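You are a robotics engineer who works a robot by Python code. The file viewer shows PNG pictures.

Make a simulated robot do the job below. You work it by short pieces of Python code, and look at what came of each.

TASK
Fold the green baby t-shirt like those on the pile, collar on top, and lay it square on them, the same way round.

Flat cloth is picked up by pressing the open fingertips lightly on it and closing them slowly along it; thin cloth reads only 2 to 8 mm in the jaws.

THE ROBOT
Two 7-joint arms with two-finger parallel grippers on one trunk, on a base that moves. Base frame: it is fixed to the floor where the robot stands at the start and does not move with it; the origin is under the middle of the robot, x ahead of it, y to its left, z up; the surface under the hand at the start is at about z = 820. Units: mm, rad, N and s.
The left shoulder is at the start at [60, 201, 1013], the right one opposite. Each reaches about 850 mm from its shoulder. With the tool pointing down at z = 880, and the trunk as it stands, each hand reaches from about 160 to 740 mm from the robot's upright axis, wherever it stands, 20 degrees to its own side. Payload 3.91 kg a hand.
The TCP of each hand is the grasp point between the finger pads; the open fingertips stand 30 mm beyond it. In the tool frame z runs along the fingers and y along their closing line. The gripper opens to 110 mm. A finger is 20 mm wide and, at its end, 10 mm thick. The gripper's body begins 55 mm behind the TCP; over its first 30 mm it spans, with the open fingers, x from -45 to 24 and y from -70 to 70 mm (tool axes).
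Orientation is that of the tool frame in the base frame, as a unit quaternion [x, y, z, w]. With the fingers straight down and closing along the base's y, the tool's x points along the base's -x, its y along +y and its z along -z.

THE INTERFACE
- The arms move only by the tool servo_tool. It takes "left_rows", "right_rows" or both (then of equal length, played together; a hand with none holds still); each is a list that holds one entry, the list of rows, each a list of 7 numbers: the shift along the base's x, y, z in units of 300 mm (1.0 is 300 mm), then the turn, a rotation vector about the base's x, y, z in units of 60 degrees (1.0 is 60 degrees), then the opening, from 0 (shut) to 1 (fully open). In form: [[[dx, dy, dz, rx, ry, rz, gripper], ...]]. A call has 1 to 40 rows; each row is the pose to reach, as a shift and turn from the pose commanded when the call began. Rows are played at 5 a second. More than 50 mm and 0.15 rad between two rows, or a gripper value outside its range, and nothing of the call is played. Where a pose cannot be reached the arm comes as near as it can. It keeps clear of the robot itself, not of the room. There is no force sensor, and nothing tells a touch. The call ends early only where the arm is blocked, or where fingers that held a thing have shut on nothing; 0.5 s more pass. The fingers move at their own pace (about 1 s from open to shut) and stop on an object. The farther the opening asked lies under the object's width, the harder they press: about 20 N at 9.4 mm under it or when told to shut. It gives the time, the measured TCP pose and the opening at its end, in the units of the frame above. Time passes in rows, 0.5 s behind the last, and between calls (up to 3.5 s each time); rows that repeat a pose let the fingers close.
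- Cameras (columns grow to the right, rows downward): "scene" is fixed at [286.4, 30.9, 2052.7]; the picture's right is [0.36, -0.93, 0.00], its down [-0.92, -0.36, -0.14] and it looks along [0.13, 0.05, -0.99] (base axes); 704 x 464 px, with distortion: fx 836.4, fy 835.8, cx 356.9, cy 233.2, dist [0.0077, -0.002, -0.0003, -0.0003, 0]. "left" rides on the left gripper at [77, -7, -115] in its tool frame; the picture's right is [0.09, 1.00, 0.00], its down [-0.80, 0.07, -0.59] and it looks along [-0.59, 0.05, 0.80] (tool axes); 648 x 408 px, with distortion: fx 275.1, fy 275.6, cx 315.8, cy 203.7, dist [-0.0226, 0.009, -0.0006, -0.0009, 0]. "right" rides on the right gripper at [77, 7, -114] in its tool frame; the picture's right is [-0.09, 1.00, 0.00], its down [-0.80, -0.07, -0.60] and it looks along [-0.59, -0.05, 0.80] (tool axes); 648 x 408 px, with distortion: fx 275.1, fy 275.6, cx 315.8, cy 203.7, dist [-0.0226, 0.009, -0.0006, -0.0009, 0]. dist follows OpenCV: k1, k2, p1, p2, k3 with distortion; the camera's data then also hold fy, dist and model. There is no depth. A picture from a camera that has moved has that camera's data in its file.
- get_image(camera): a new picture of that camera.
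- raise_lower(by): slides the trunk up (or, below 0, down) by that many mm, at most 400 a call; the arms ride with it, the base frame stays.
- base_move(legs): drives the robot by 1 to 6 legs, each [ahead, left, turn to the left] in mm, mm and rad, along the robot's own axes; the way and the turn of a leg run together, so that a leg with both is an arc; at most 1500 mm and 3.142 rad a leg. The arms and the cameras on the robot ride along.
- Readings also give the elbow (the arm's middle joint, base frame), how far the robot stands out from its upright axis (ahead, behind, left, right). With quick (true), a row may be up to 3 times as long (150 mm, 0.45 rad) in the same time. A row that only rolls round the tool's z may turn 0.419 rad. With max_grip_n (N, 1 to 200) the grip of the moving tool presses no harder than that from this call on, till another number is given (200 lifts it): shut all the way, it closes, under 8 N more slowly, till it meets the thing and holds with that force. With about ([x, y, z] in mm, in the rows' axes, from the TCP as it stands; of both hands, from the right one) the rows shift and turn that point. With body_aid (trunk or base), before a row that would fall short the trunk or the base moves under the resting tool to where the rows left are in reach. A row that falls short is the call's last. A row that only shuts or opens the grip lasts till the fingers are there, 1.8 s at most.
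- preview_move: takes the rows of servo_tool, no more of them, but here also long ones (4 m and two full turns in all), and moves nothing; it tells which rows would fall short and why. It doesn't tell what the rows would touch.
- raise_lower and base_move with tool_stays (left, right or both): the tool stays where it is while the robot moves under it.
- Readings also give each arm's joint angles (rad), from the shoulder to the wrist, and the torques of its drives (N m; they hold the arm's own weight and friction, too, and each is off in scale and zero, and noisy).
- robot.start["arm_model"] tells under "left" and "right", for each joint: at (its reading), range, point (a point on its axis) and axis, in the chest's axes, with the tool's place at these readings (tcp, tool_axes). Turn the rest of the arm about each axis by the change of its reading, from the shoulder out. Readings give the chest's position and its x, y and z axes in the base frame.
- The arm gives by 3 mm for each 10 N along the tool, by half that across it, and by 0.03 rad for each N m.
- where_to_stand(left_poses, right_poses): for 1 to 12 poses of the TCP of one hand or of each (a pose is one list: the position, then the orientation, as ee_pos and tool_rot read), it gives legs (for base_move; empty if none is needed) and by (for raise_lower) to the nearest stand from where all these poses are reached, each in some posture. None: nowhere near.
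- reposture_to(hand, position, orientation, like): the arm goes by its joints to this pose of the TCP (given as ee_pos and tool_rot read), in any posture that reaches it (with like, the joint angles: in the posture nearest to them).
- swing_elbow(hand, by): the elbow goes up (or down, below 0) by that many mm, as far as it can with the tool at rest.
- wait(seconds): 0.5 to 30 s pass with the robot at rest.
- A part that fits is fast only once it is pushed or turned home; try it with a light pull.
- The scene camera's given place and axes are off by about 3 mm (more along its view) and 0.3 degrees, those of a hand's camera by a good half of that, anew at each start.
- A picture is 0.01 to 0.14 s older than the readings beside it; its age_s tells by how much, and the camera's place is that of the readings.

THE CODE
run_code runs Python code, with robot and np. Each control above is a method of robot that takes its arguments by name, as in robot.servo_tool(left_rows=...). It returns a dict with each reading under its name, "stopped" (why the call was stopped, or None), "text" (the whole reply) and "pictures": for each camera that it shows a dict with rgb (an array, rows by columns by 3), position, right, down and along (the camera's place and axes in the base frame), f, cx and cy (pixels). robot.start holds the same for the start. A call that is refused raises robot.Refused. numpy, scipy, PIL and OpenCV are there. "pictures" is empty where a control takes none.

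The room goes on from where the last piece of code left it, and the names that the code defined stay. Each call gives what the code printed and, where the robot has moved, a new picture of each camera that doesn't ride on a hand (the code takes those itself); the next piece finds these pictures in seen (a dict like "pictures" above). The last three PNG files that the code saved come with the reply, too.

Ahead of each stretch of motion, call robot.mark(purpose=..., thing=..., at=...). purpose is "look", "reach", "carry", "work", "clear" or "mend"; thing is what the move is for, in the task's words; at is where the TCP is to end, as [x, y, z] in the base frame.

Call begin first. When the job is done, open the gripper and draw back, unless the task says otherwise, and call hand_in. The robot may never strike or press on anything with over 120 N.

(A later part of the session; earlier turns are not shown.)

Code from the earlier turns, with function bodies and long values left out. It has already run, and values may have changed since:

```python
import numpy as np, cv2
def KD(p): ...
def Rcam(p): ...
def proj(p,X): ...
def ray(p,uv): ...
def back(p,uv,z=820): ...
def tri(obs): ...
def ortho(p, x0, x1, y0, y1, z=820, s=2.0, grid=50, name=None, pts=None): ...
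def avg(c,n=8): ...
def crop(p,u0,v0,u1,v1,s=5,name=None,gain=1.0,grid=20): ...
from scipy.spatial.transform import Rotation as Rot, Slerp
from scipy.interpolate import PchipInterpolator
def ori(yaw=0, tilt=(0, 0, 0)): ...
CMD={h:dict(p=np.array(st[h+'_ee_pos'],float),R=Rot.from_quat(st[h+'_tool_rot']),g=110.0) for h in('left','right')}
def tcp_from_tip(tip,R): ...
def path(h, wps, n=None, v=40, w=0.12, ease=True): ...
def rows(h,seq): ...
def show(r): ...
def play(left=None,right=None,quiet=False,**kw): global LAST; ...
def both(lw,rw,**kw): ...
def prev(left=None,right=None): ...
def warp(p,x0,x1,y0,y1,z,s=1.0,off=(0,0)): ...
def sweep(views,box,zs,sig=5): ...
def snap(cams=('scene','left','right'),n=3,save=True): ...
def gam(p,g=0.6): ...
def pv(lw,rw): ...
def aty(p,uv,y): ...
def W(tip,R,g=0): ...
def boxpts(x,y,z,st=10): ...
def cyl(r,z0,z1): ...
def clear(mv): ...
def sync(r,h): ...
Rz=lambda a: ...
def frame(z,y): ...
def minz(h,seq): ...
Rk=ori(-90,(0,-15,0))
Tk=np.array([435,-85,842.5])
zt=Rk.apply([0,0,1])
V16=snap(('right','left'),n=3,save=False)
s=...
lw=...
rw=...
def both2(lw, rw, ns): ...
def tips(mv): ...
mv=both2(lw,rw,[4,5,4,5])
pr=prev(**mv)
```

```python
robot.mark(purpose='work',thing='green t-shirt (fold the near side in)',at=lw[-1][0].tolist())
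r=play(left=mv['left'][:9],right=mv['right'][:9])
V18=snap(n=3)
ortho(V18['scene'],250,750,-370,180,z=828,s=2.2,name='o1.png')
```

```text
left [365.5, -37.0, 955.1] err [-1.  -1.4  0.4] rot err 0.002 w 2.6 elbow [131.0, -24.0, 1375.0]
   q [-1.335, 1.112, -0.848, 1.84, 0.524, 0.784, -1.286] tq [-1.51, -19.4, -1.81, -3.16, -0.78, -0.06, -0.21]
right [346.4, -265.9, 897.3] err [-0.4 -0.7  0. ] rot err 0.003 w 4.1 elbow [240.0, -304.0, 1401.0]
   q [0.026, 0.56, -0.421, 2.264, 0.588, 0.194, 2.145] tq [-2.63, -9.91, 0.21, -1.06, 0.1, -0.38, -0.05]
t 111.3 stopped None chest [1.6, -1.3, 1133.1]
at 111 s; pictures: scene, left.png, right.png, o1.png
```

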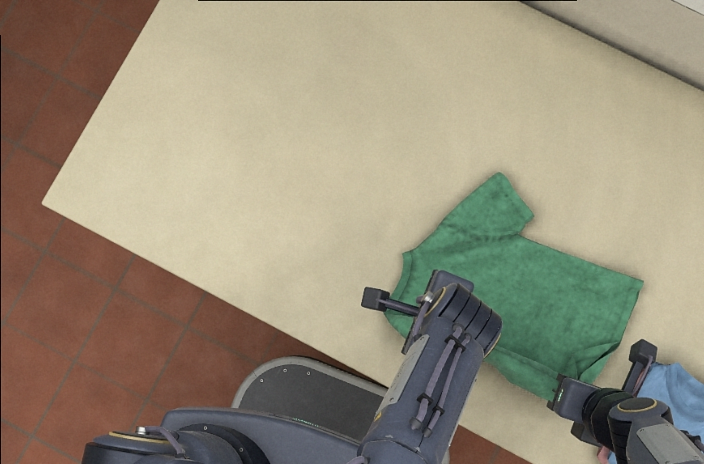

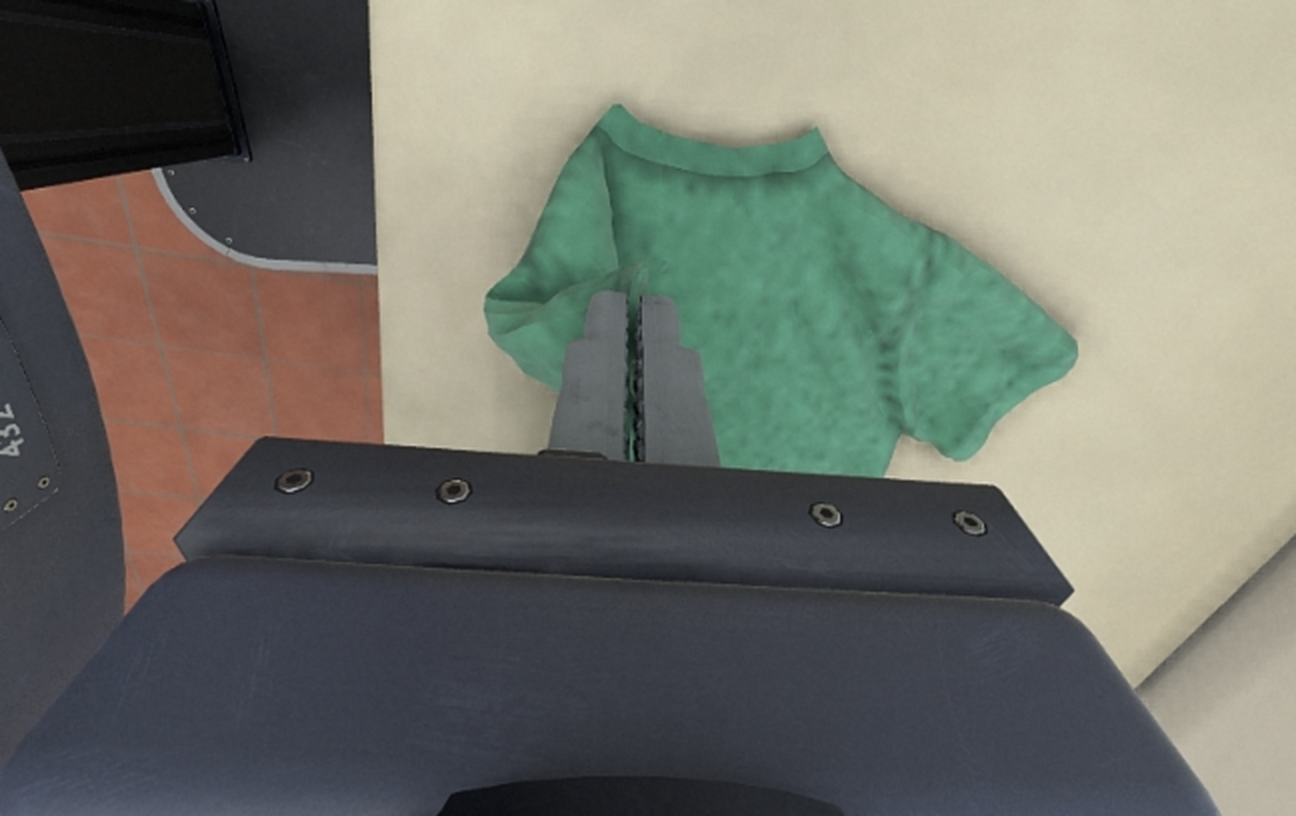

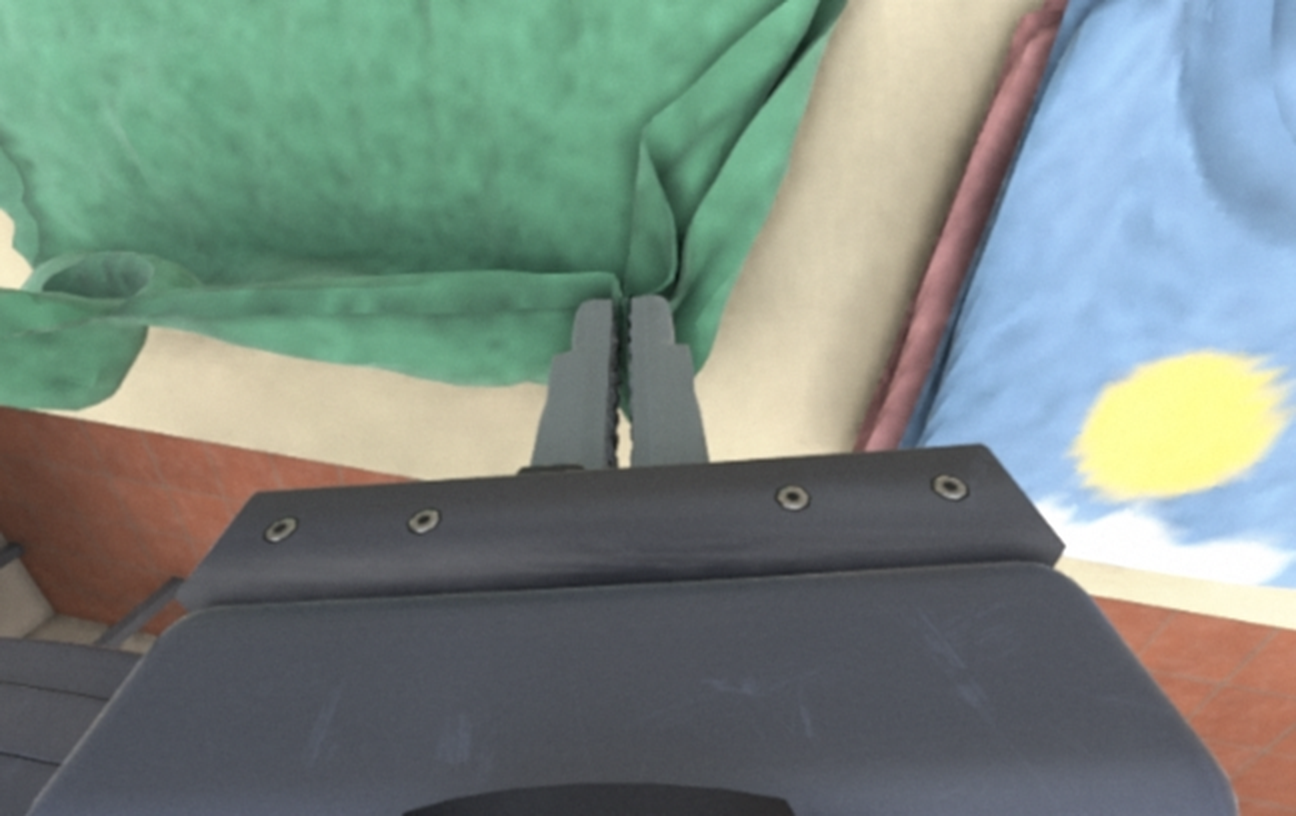

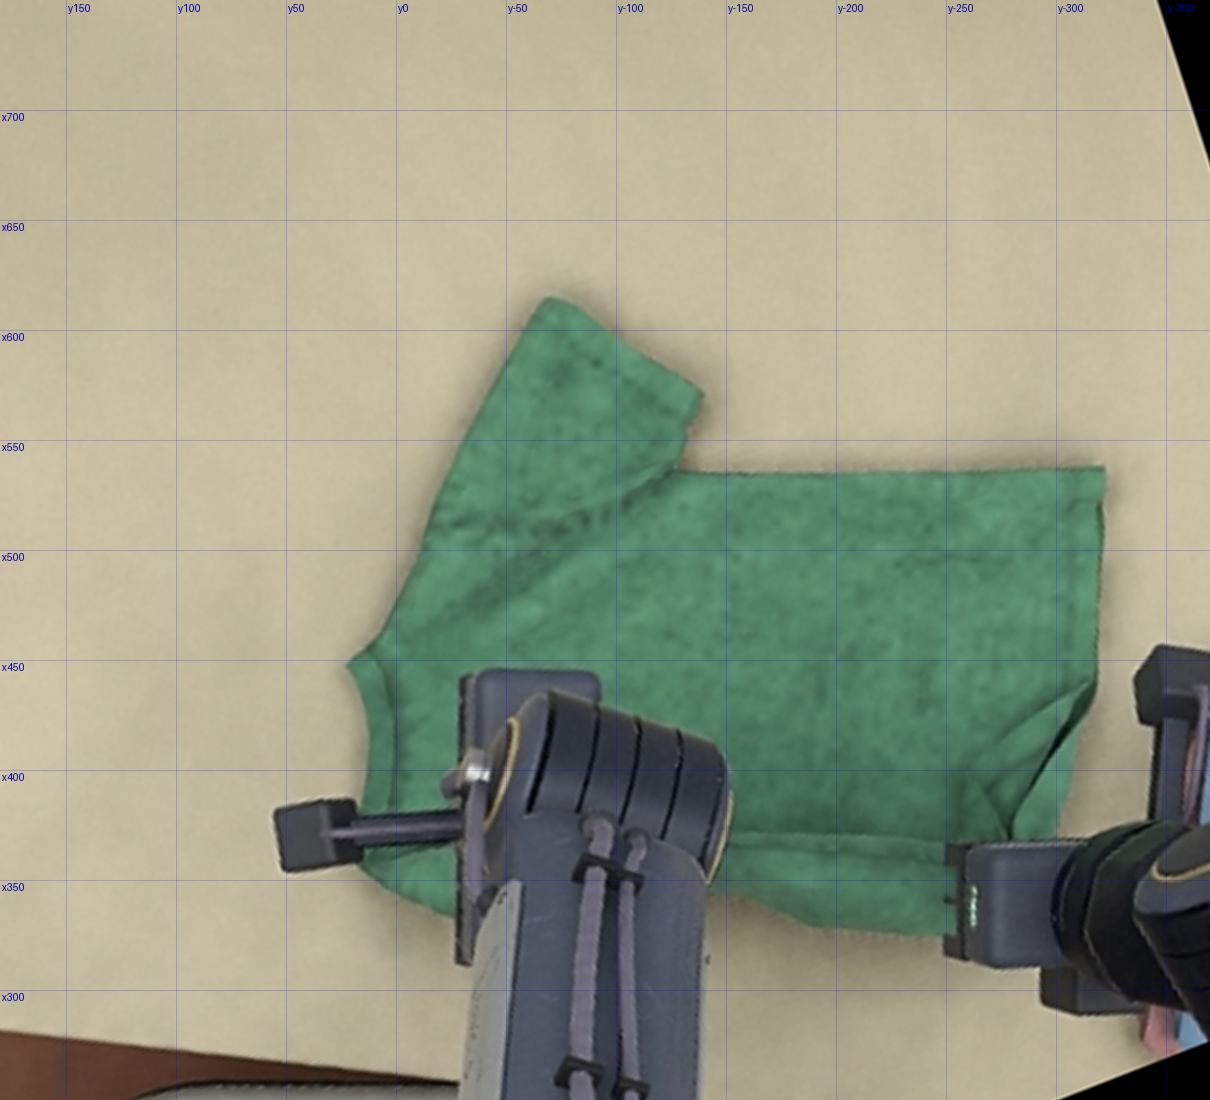

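```python
lw=[W((415,-36,900),frame((-0.2,0.25,-0.94),(1,0,-0.2))),W((450,-38,846),frame((-0.38,0.3,-0.87),(0.9,-0.1,-0.4)))]
rw=[W((366,-262,860),ori(-193,(8,-2,0))),W((380,-262,843),ori(-205,(8,3,0)))]
mv=both2(lw,rw,[4,5]); print(tips(mv),clear(mv),minz('right',mv['right']),minz('left',mv['left'])); pr=prev(**mv)
if 'every row' in pr['text']:
    r=play(**mv)
    V19=snap(n=3)
    ortho(V19['scene'],250,750,-370,180,z=828,s=2.2,name='o1.png')
```

```text
[234, 234, 234, 234, 234, 234, 233, 234, 234] [117, 111, 104, 98, 98, 97, 97, 97, 97] 917 879
every row is in reach
left [460.4, -49.4, 872.4] err [-1.  -2.4  0.2] rot err 0.006 w 2.6 elbow [289.0, -30.0, 1225.0]
   q [-0.827, 1.55, -0.728, 0.974, 0.4, 1.466, -1.361] tq [-4.6, -27.76, -1.23, -3.86, -1.05, 0.46, -0.09]
right [380.9, -267.4, 873.2] err [-0.7 -1.2  0.5] rot err 0.005 w 4.1 elbow [302.0, -224.0, 1369.0]
   q [-0.239, 0.827, -0.705, 2.019, 0.623, 0.499, 2.745] tq [-4.22, -12.05, -1.09, -1.28, -0.06, -0.22, -0.03]
t 113.6 stopped None chest [2.5, -1.3, 1133.3]
at 114 s; pictures: scene, left.png, right.png, o1.png
```

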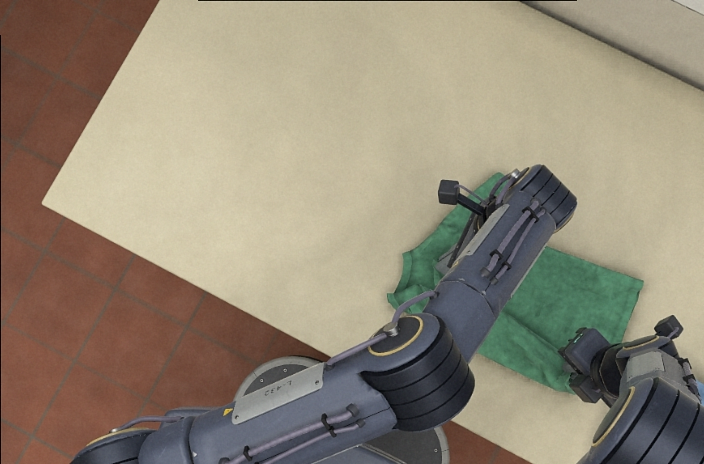

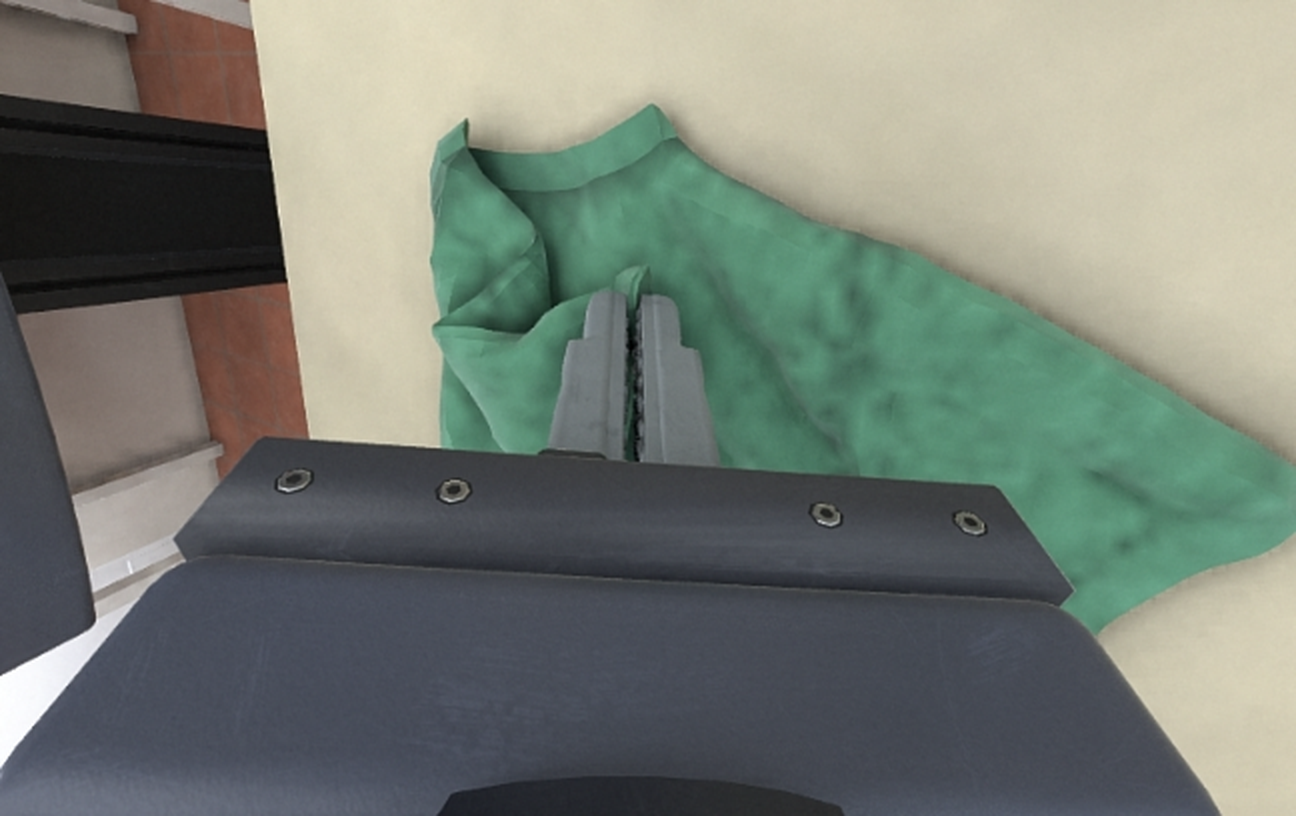

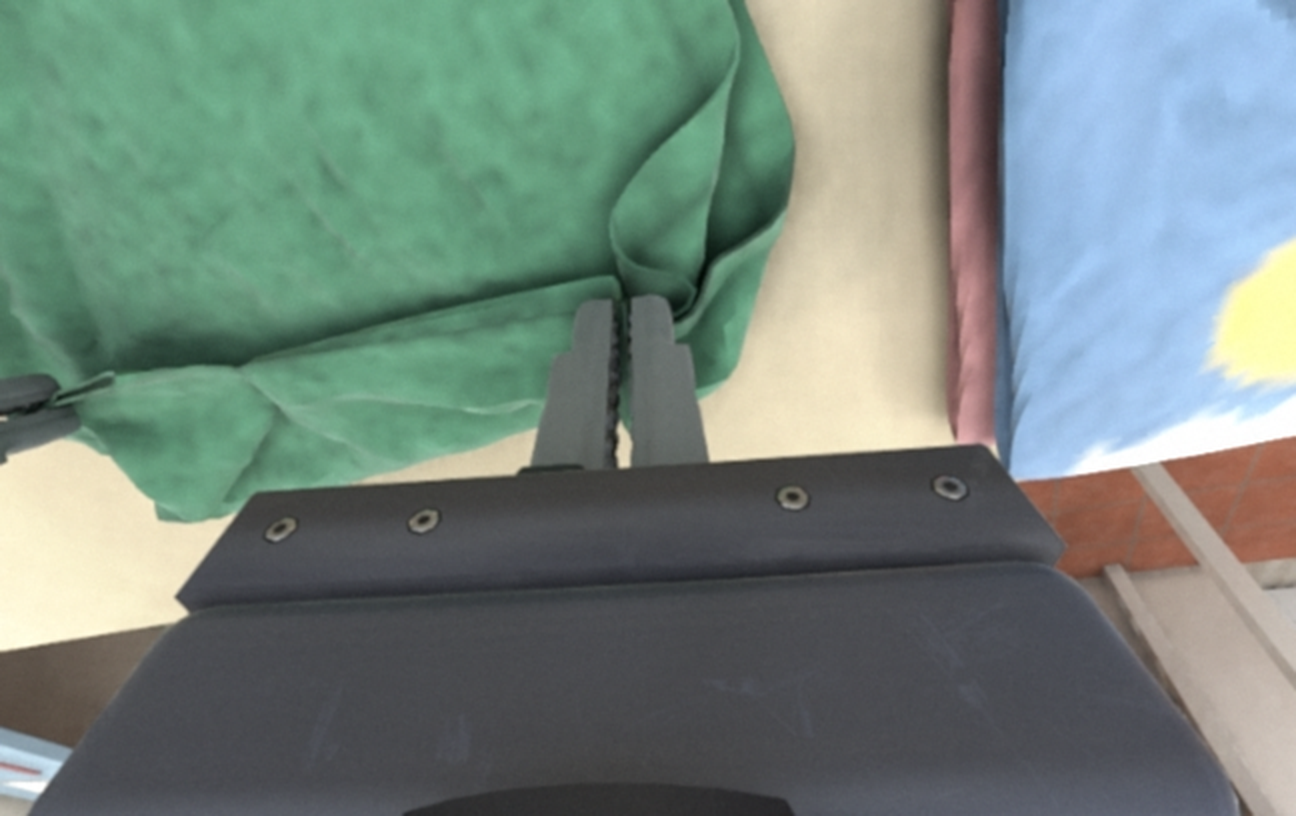

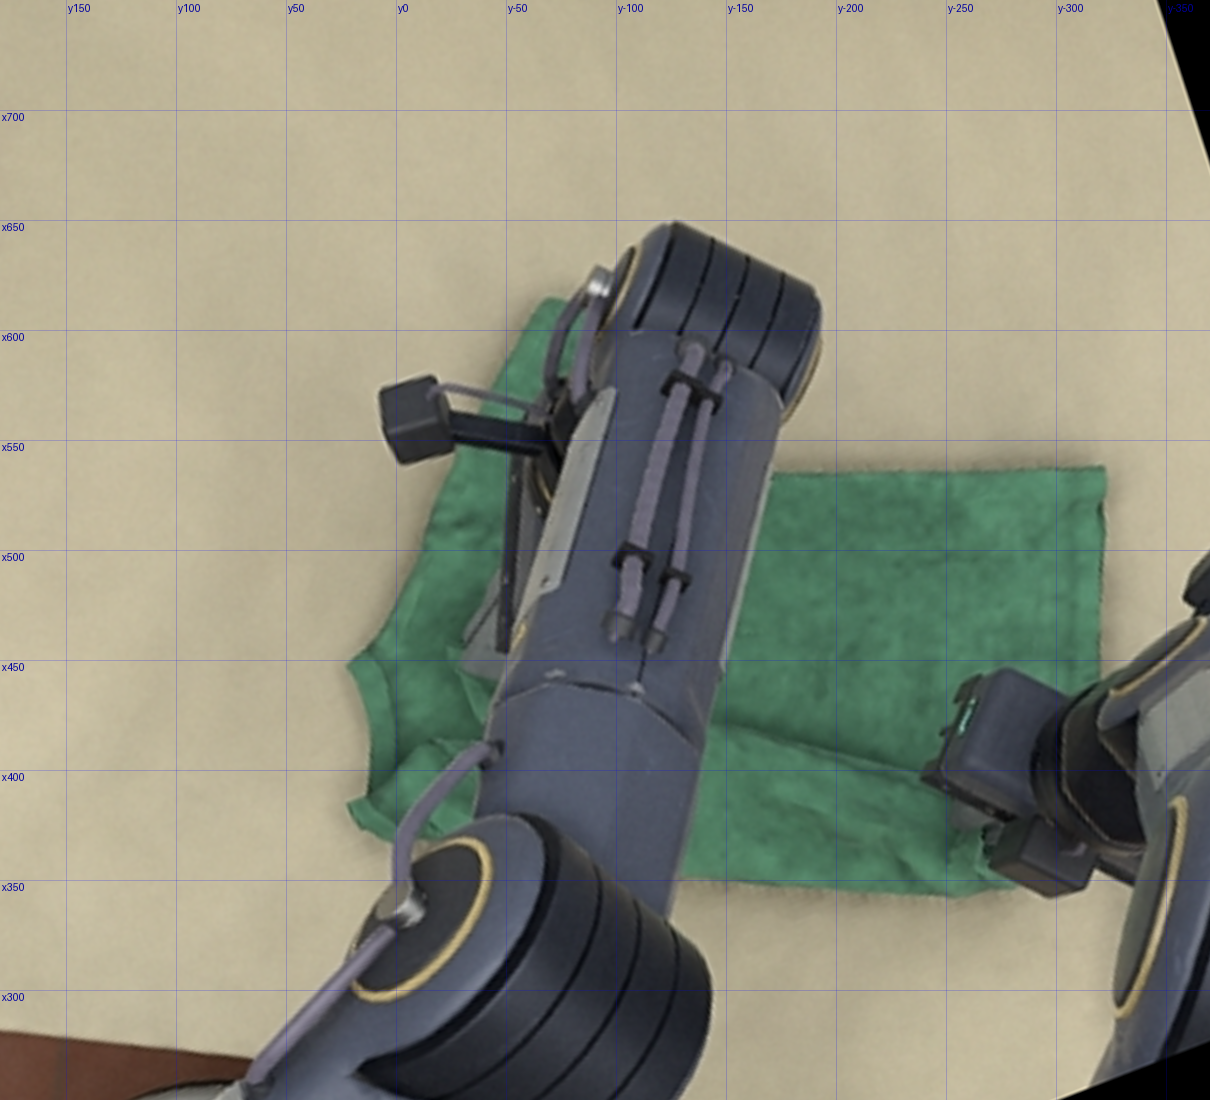

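```python
Rl=frame((-0.42,0.3,-0.86),(0.9,-0.1,-0.4)); zt=Rl.apply([0,0,1]); t0=np.array([428,-56,840.])
s=path('left',[W(t0,Rl,0)],n=3)+[W(t0,Rl,18)]*3+[W(t0-a*zt,Rl,18) for a in(10,25,45)]
robot.mark(purpose='clear',thing='sleeve of the green t-shirt',at=s[-1][0].tolist())
pr=prev(left=s); r=play(left=s,quiet=True)
s=path('left',[W((440,-45,915),ori(-70,(5,10,0)),25),W((425,12,900),ori(0),30)],v=30,w=0.11)
pr=prev(left=s)
if 'every row' in pr['text']:
    robot.mark(purpose='reach',thing='collar of the green t-shirt',at=[408,8,853])
    r=play(left=s)
    V20=snap(n=3)
    ortho(V20['scene'],250,750,-370,180,z=828,s=2.2,name='o1.png')
```

```text
every row is in reach
every row is in reach
left [424.8, 11.1, 930.3] err [-0.2 -0.9  0.3] rot err 0.004 w 29.6 elbow [183.0, -46.0, 1328.0]
   q [-1.18, 1.276, -1.066, 1.785, 0.958, 0.904, -0.239] tq [-3.08, -19.74, -2.32, -2.92, -0.36, 0.05, -0.08]
right [381.3, -267.5, 872.6] err [-0.3 -1.3 -0.1] rot err 0.002 w 4.1 elbow [303.0, -224.0, 1368.0]
   q [-0.237, 0.833, -0.703, 2.016, 0.623, 0.499, 2.745] tq [-4.74, -11.92, -0.81, -1.42, -0.01, 0.06, -0.03]
t 121.6 stopped None chest [2.1, -1.1, 1133.4]
at 122 s; pictures: scene, left.png, right.png, o1.png
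```

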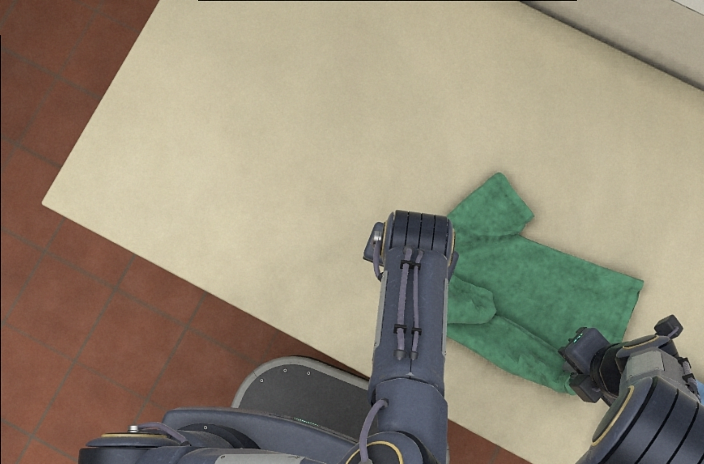

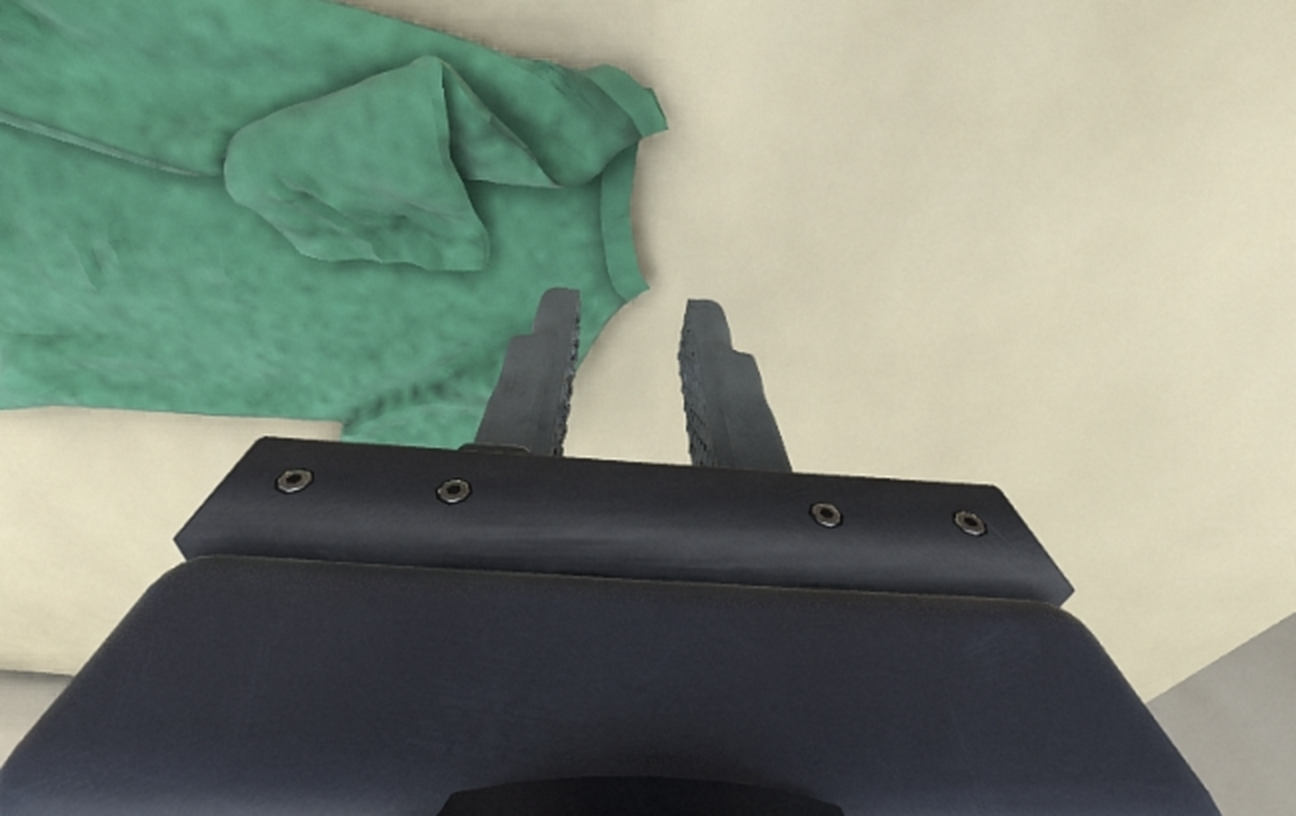

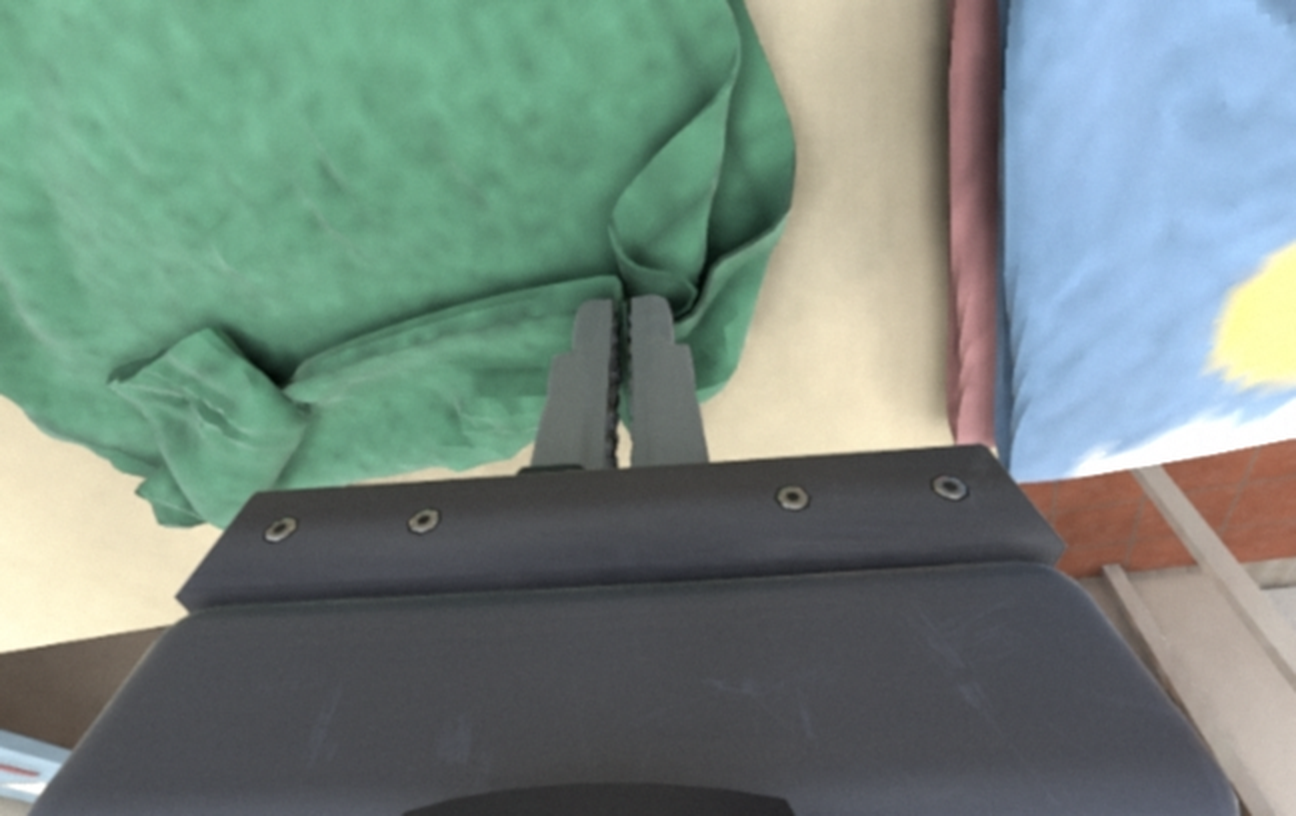

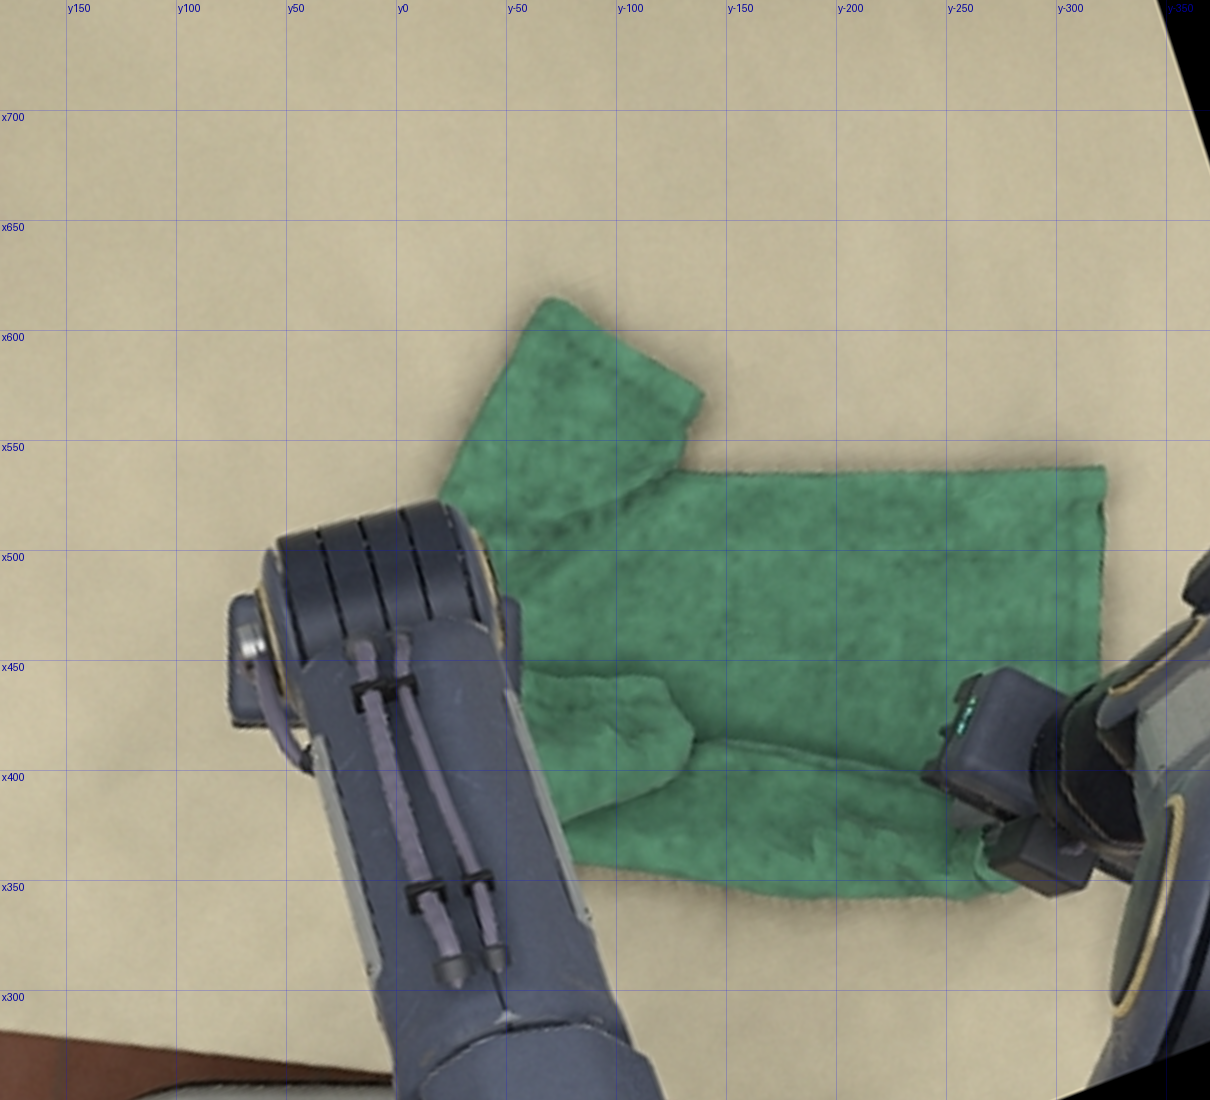

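```python
V20=snap(n=5,save=False)
ortho(gam(V20['left'],0.8),330,500,-170,60,z=832,s=5.5,grid=10,name='o1.png')
ortho(gam(V20['right'],0.9),310,470,-350,-130,z=832,s=5.5,grid=10,name='o2.png')
box=(330,490,-160,50)
Z,C=sweep([(V19['scene'],(-1,-1)),(V20['left'],(0,0))],box,np.arange(812,875,1.0),sig=4)
print(tri([(V20['left'],(324.5,144.5)),(V19['scene'],(404,253))]))
print(tri([(V20['left'],(324.5,144.5)),(V19['left'],(326.5,52))]))
print(tri([(V20['left'],(171,212)),(V20['scene'],(521,235))]))
```

```text
(array([449.94336741,  20.27118705, 818.23307701]), [array([-0.9,  0.2]), array([-0.6, -0.1])])
(array([446.32322066,  21.10690059, 825.97733068]), [array([0.7, 0.2]), array([-0.1,  1.2])])
(array([ 538.89659465, -132.51125334,  819.62190056]), [array([-0.9, -0.5]), array([-0.4, -0.6])])
at 122 s; pictures: o1.png, o2.png
```

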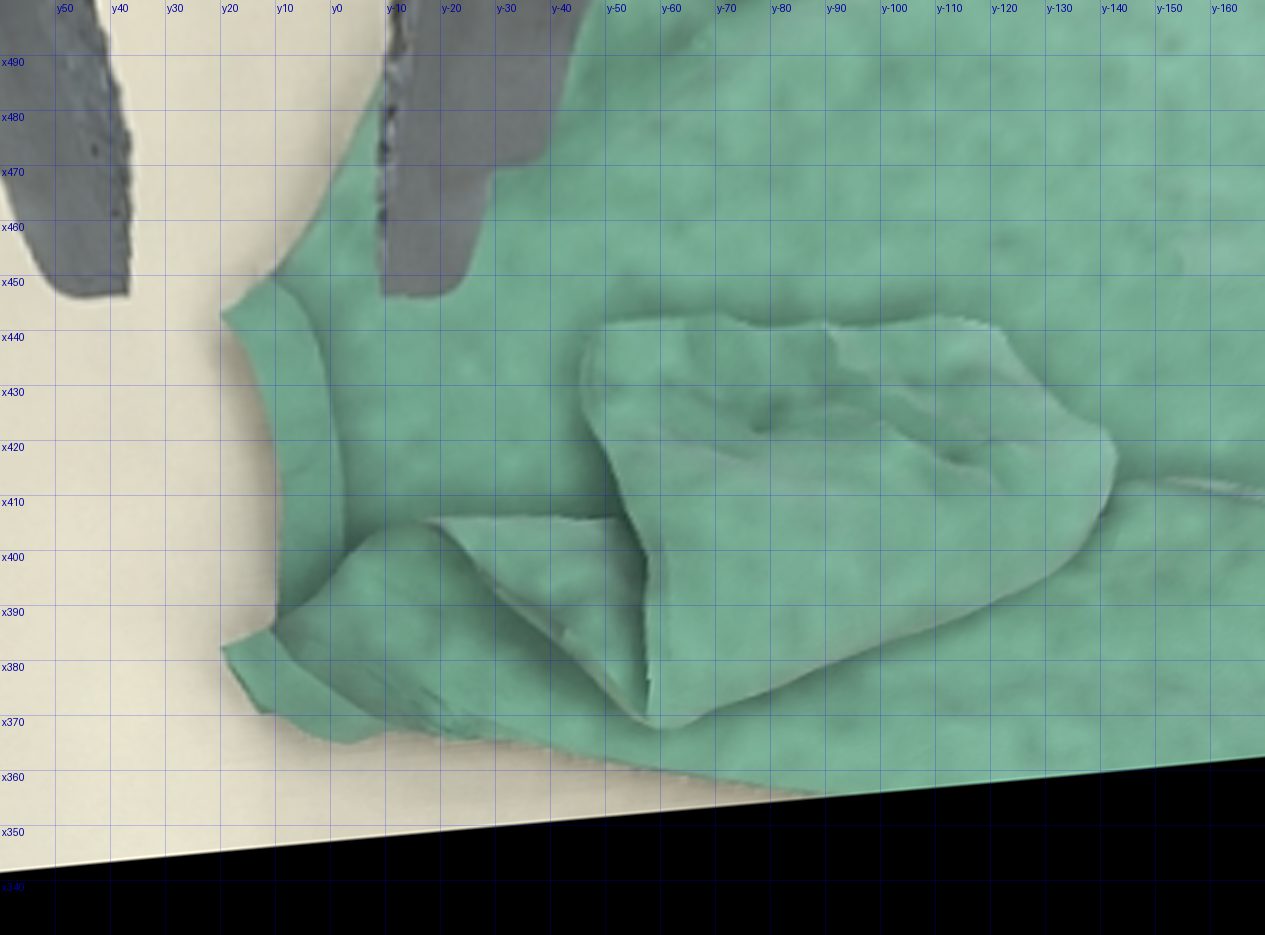

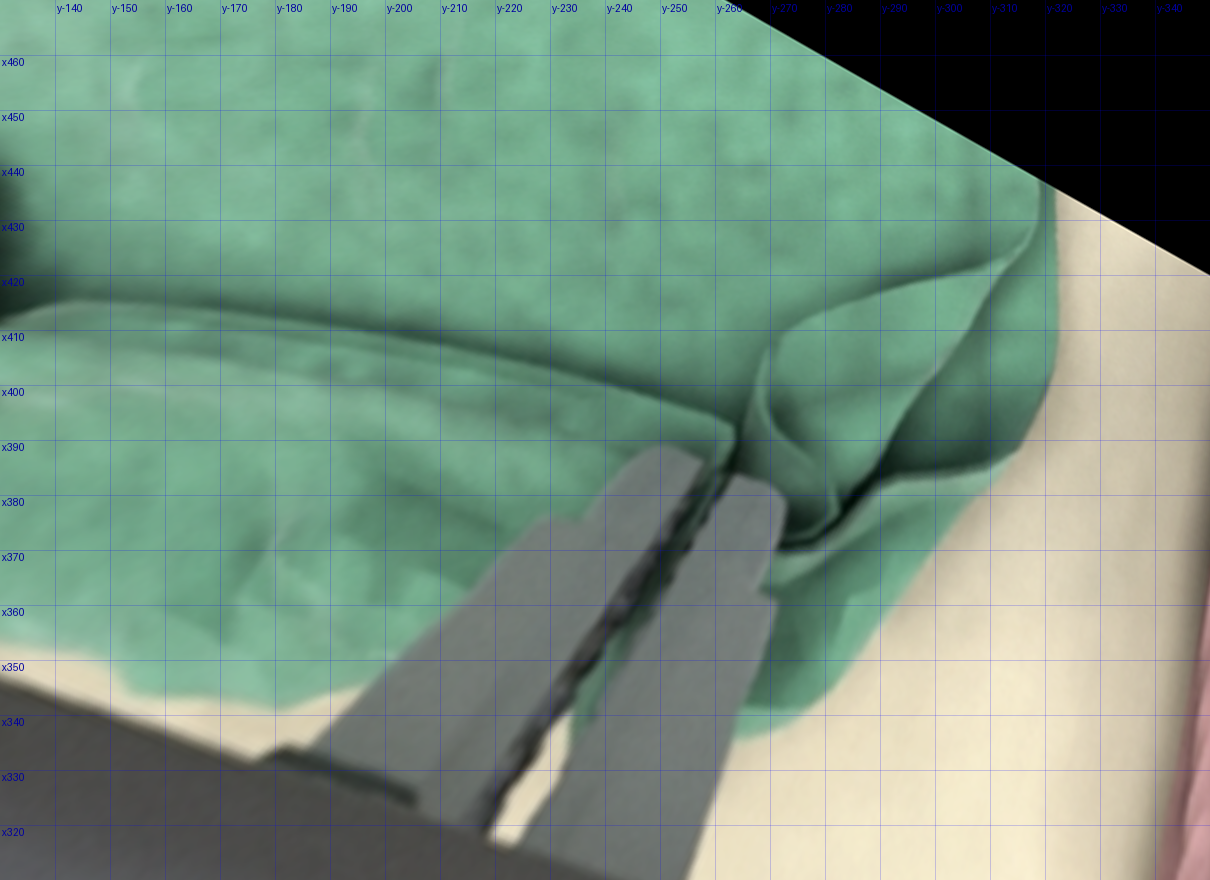

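```python
Rv=ori(0); t0=np.array([423,7,822.])
s=path('left',[W(t0+[0,0,10],Rv,30)],n=3)+[W(t0+[0,0,4],Rv,30),W(t0,Rv,30)]
robot.mark(purpose='reach',thing='collar of the green t-shirt',at=tcp_from_tip(t0,Rv).tolist())
r=play(left=s)
```

```text
left [422.4, 6.2, 852.4] err [-0.6 -0.8  0.4] rot err 0.004 w 29.2 elbow [214.0, -60.0, 1283.0]
   q [-1.093, 1.419, -0.939, 1.756, 1.103, 0.763, -0.318] tq [-3.36, -21.25, -1.37, -1.85, -0.09, 0.03, -0.22]
right [381.2, -267.6, 872.6] err [-0.4 -1.4 -0.1] rot err 0.002 w 4.1 elbow [302.0, -224.0, 1368.0]
   q [-0.239, 0.831, -0.705, 2.018, 0.623, 0.501, 2.747] tq [-4.89, -12.12, -0.86, -1.54, -0.01, 0.1, 0.01]
t 122.9 stopped None chest [2.2, -1.2, 1133.0]
at 123 s; pictures: scene
```

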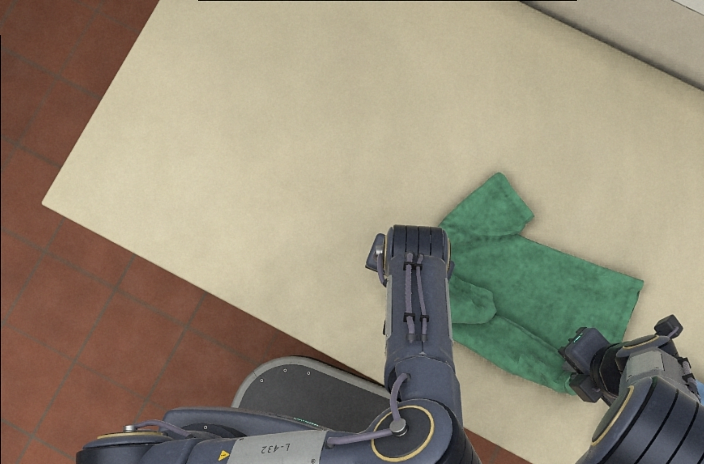

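```python
t0=np.array([423,7,820.])
r=play(left=[W(t0,Rv,30)]+[W(t0,Rv,g) for g in (25,20,15,10,5,0,0)])
V21=snap(('left',),n=2,save=False)
crop(gam(V21['left'],0.8),180,30,450,230,4,'c1.png',1.4,grid=10)
```

```text
left [422.9, 5.5, 852.0] err [-0.1 -1.5  2. ] rot err 0.013 w 1.9 elbow [215.0, -58.0, 1284.0]
   q [-1.089, 1.415, -0.932, 1.758, 1.108, 0.754, -0.33] tq [-1.9, -17.83, -1.63, -1.28, -0.75, -0.29, -0.13]
right [381.2, -267.5, 872.6] err [-0.4 -1.3 -0.1] rot err 0.002 w 4.1 elbow [303.0, -224.0, 1367.0]
   q [-0.239, 0.831, -0.705, 2.016, 0.623, 0.501, 2.747] tq [-4.66, -11.78, -0.95, -1.29, 0.0, 0.05, 0.0]
t 125.8 stopped None chest [1.8, -1.3, 1133.0]
at 126 s; pictures: scene, c1.png
```

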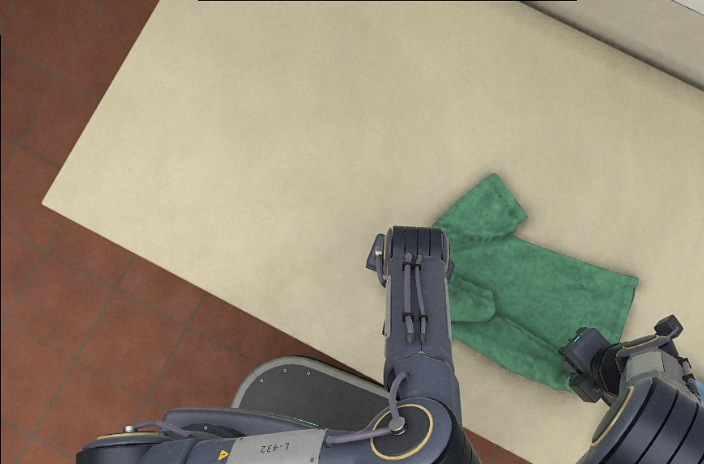

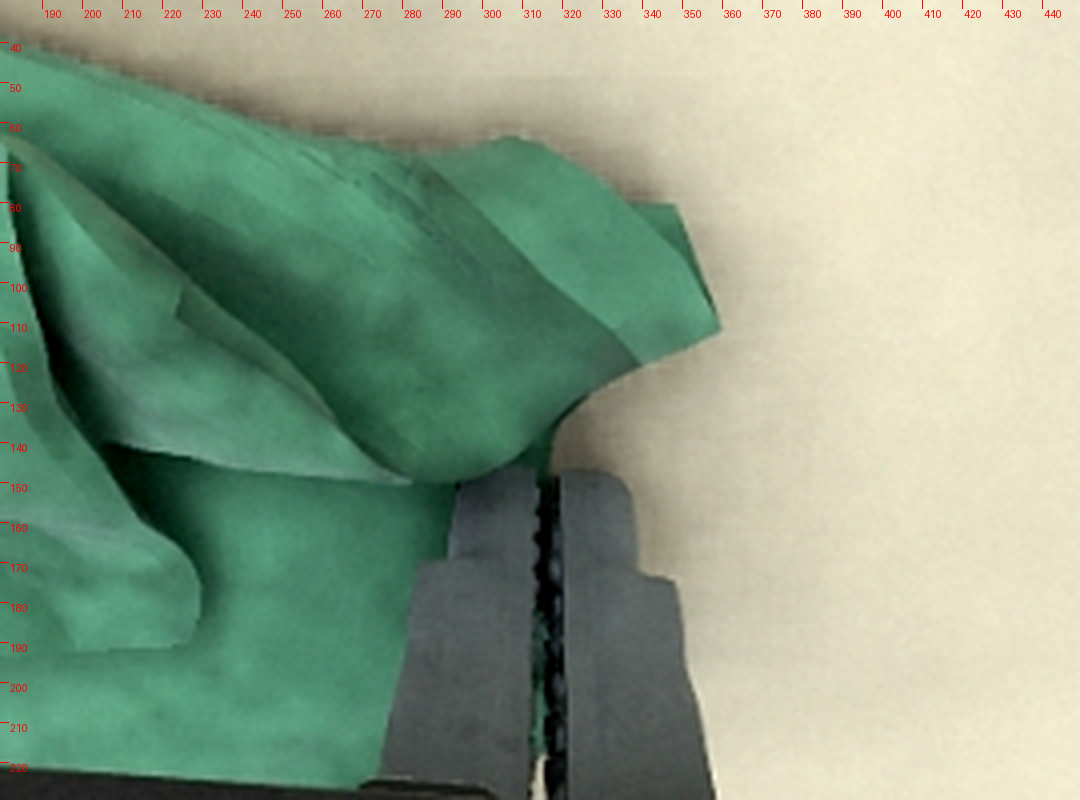

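```python
t1=np.array([423,43,828.])
robot.mark(purpose='work',thing='green t-shirt (draw the body straight)',at=tcp_from_tip(t1,Rv).tolist())
r=play(left=path('left',[W((423,12,826),Rv,0),W(t1,Rv,0)],n=6))
V22=snap(n=3,save=False)
ortho(gam(V22['left'],0.8),320,480,-130,90,z=832,s=5,grid=10,name='o1.png')
ortho(gam(V22['right'],0.9),310,470,-350,-130,z=832,s=5,grid=10,name='o2.png')
ortho(V22['scene'],250,700,-370,130,z=828,s=2.2,name='o3.png')
```

```text
left [422.3, 42.5, 857.5] err [-0.7 -0.5 -0.5] rot err 0.007 w 1.9 elbow [230.0, -40.0, 1297.0]
   q [-1.03, 1.358, -0.939, 1.826, 1.098, 0.719, -0.429] tq [-3.78, -21.36, -2.01, -2.12, -0.33, -0.17, -0.12]
right [381.4, -267.2, 872.6] err [-0.2 -1.  -0.1] rot err 0.002 w 4.1 elbow [302.0, -224.0, 1368.0]
   q [-0.239, 0.831, -0.705, 2.018, 0.623, 0.501, 2.745] tq [-4.6, -12.09, -1.06, -1.4, -0.05, 0.02, 0.01]
t 127.3 stopped None chest [2.3, -0.9, 1132.9]
at 128 s; pictures: scene, o1.png, o2.png, o3.png
```

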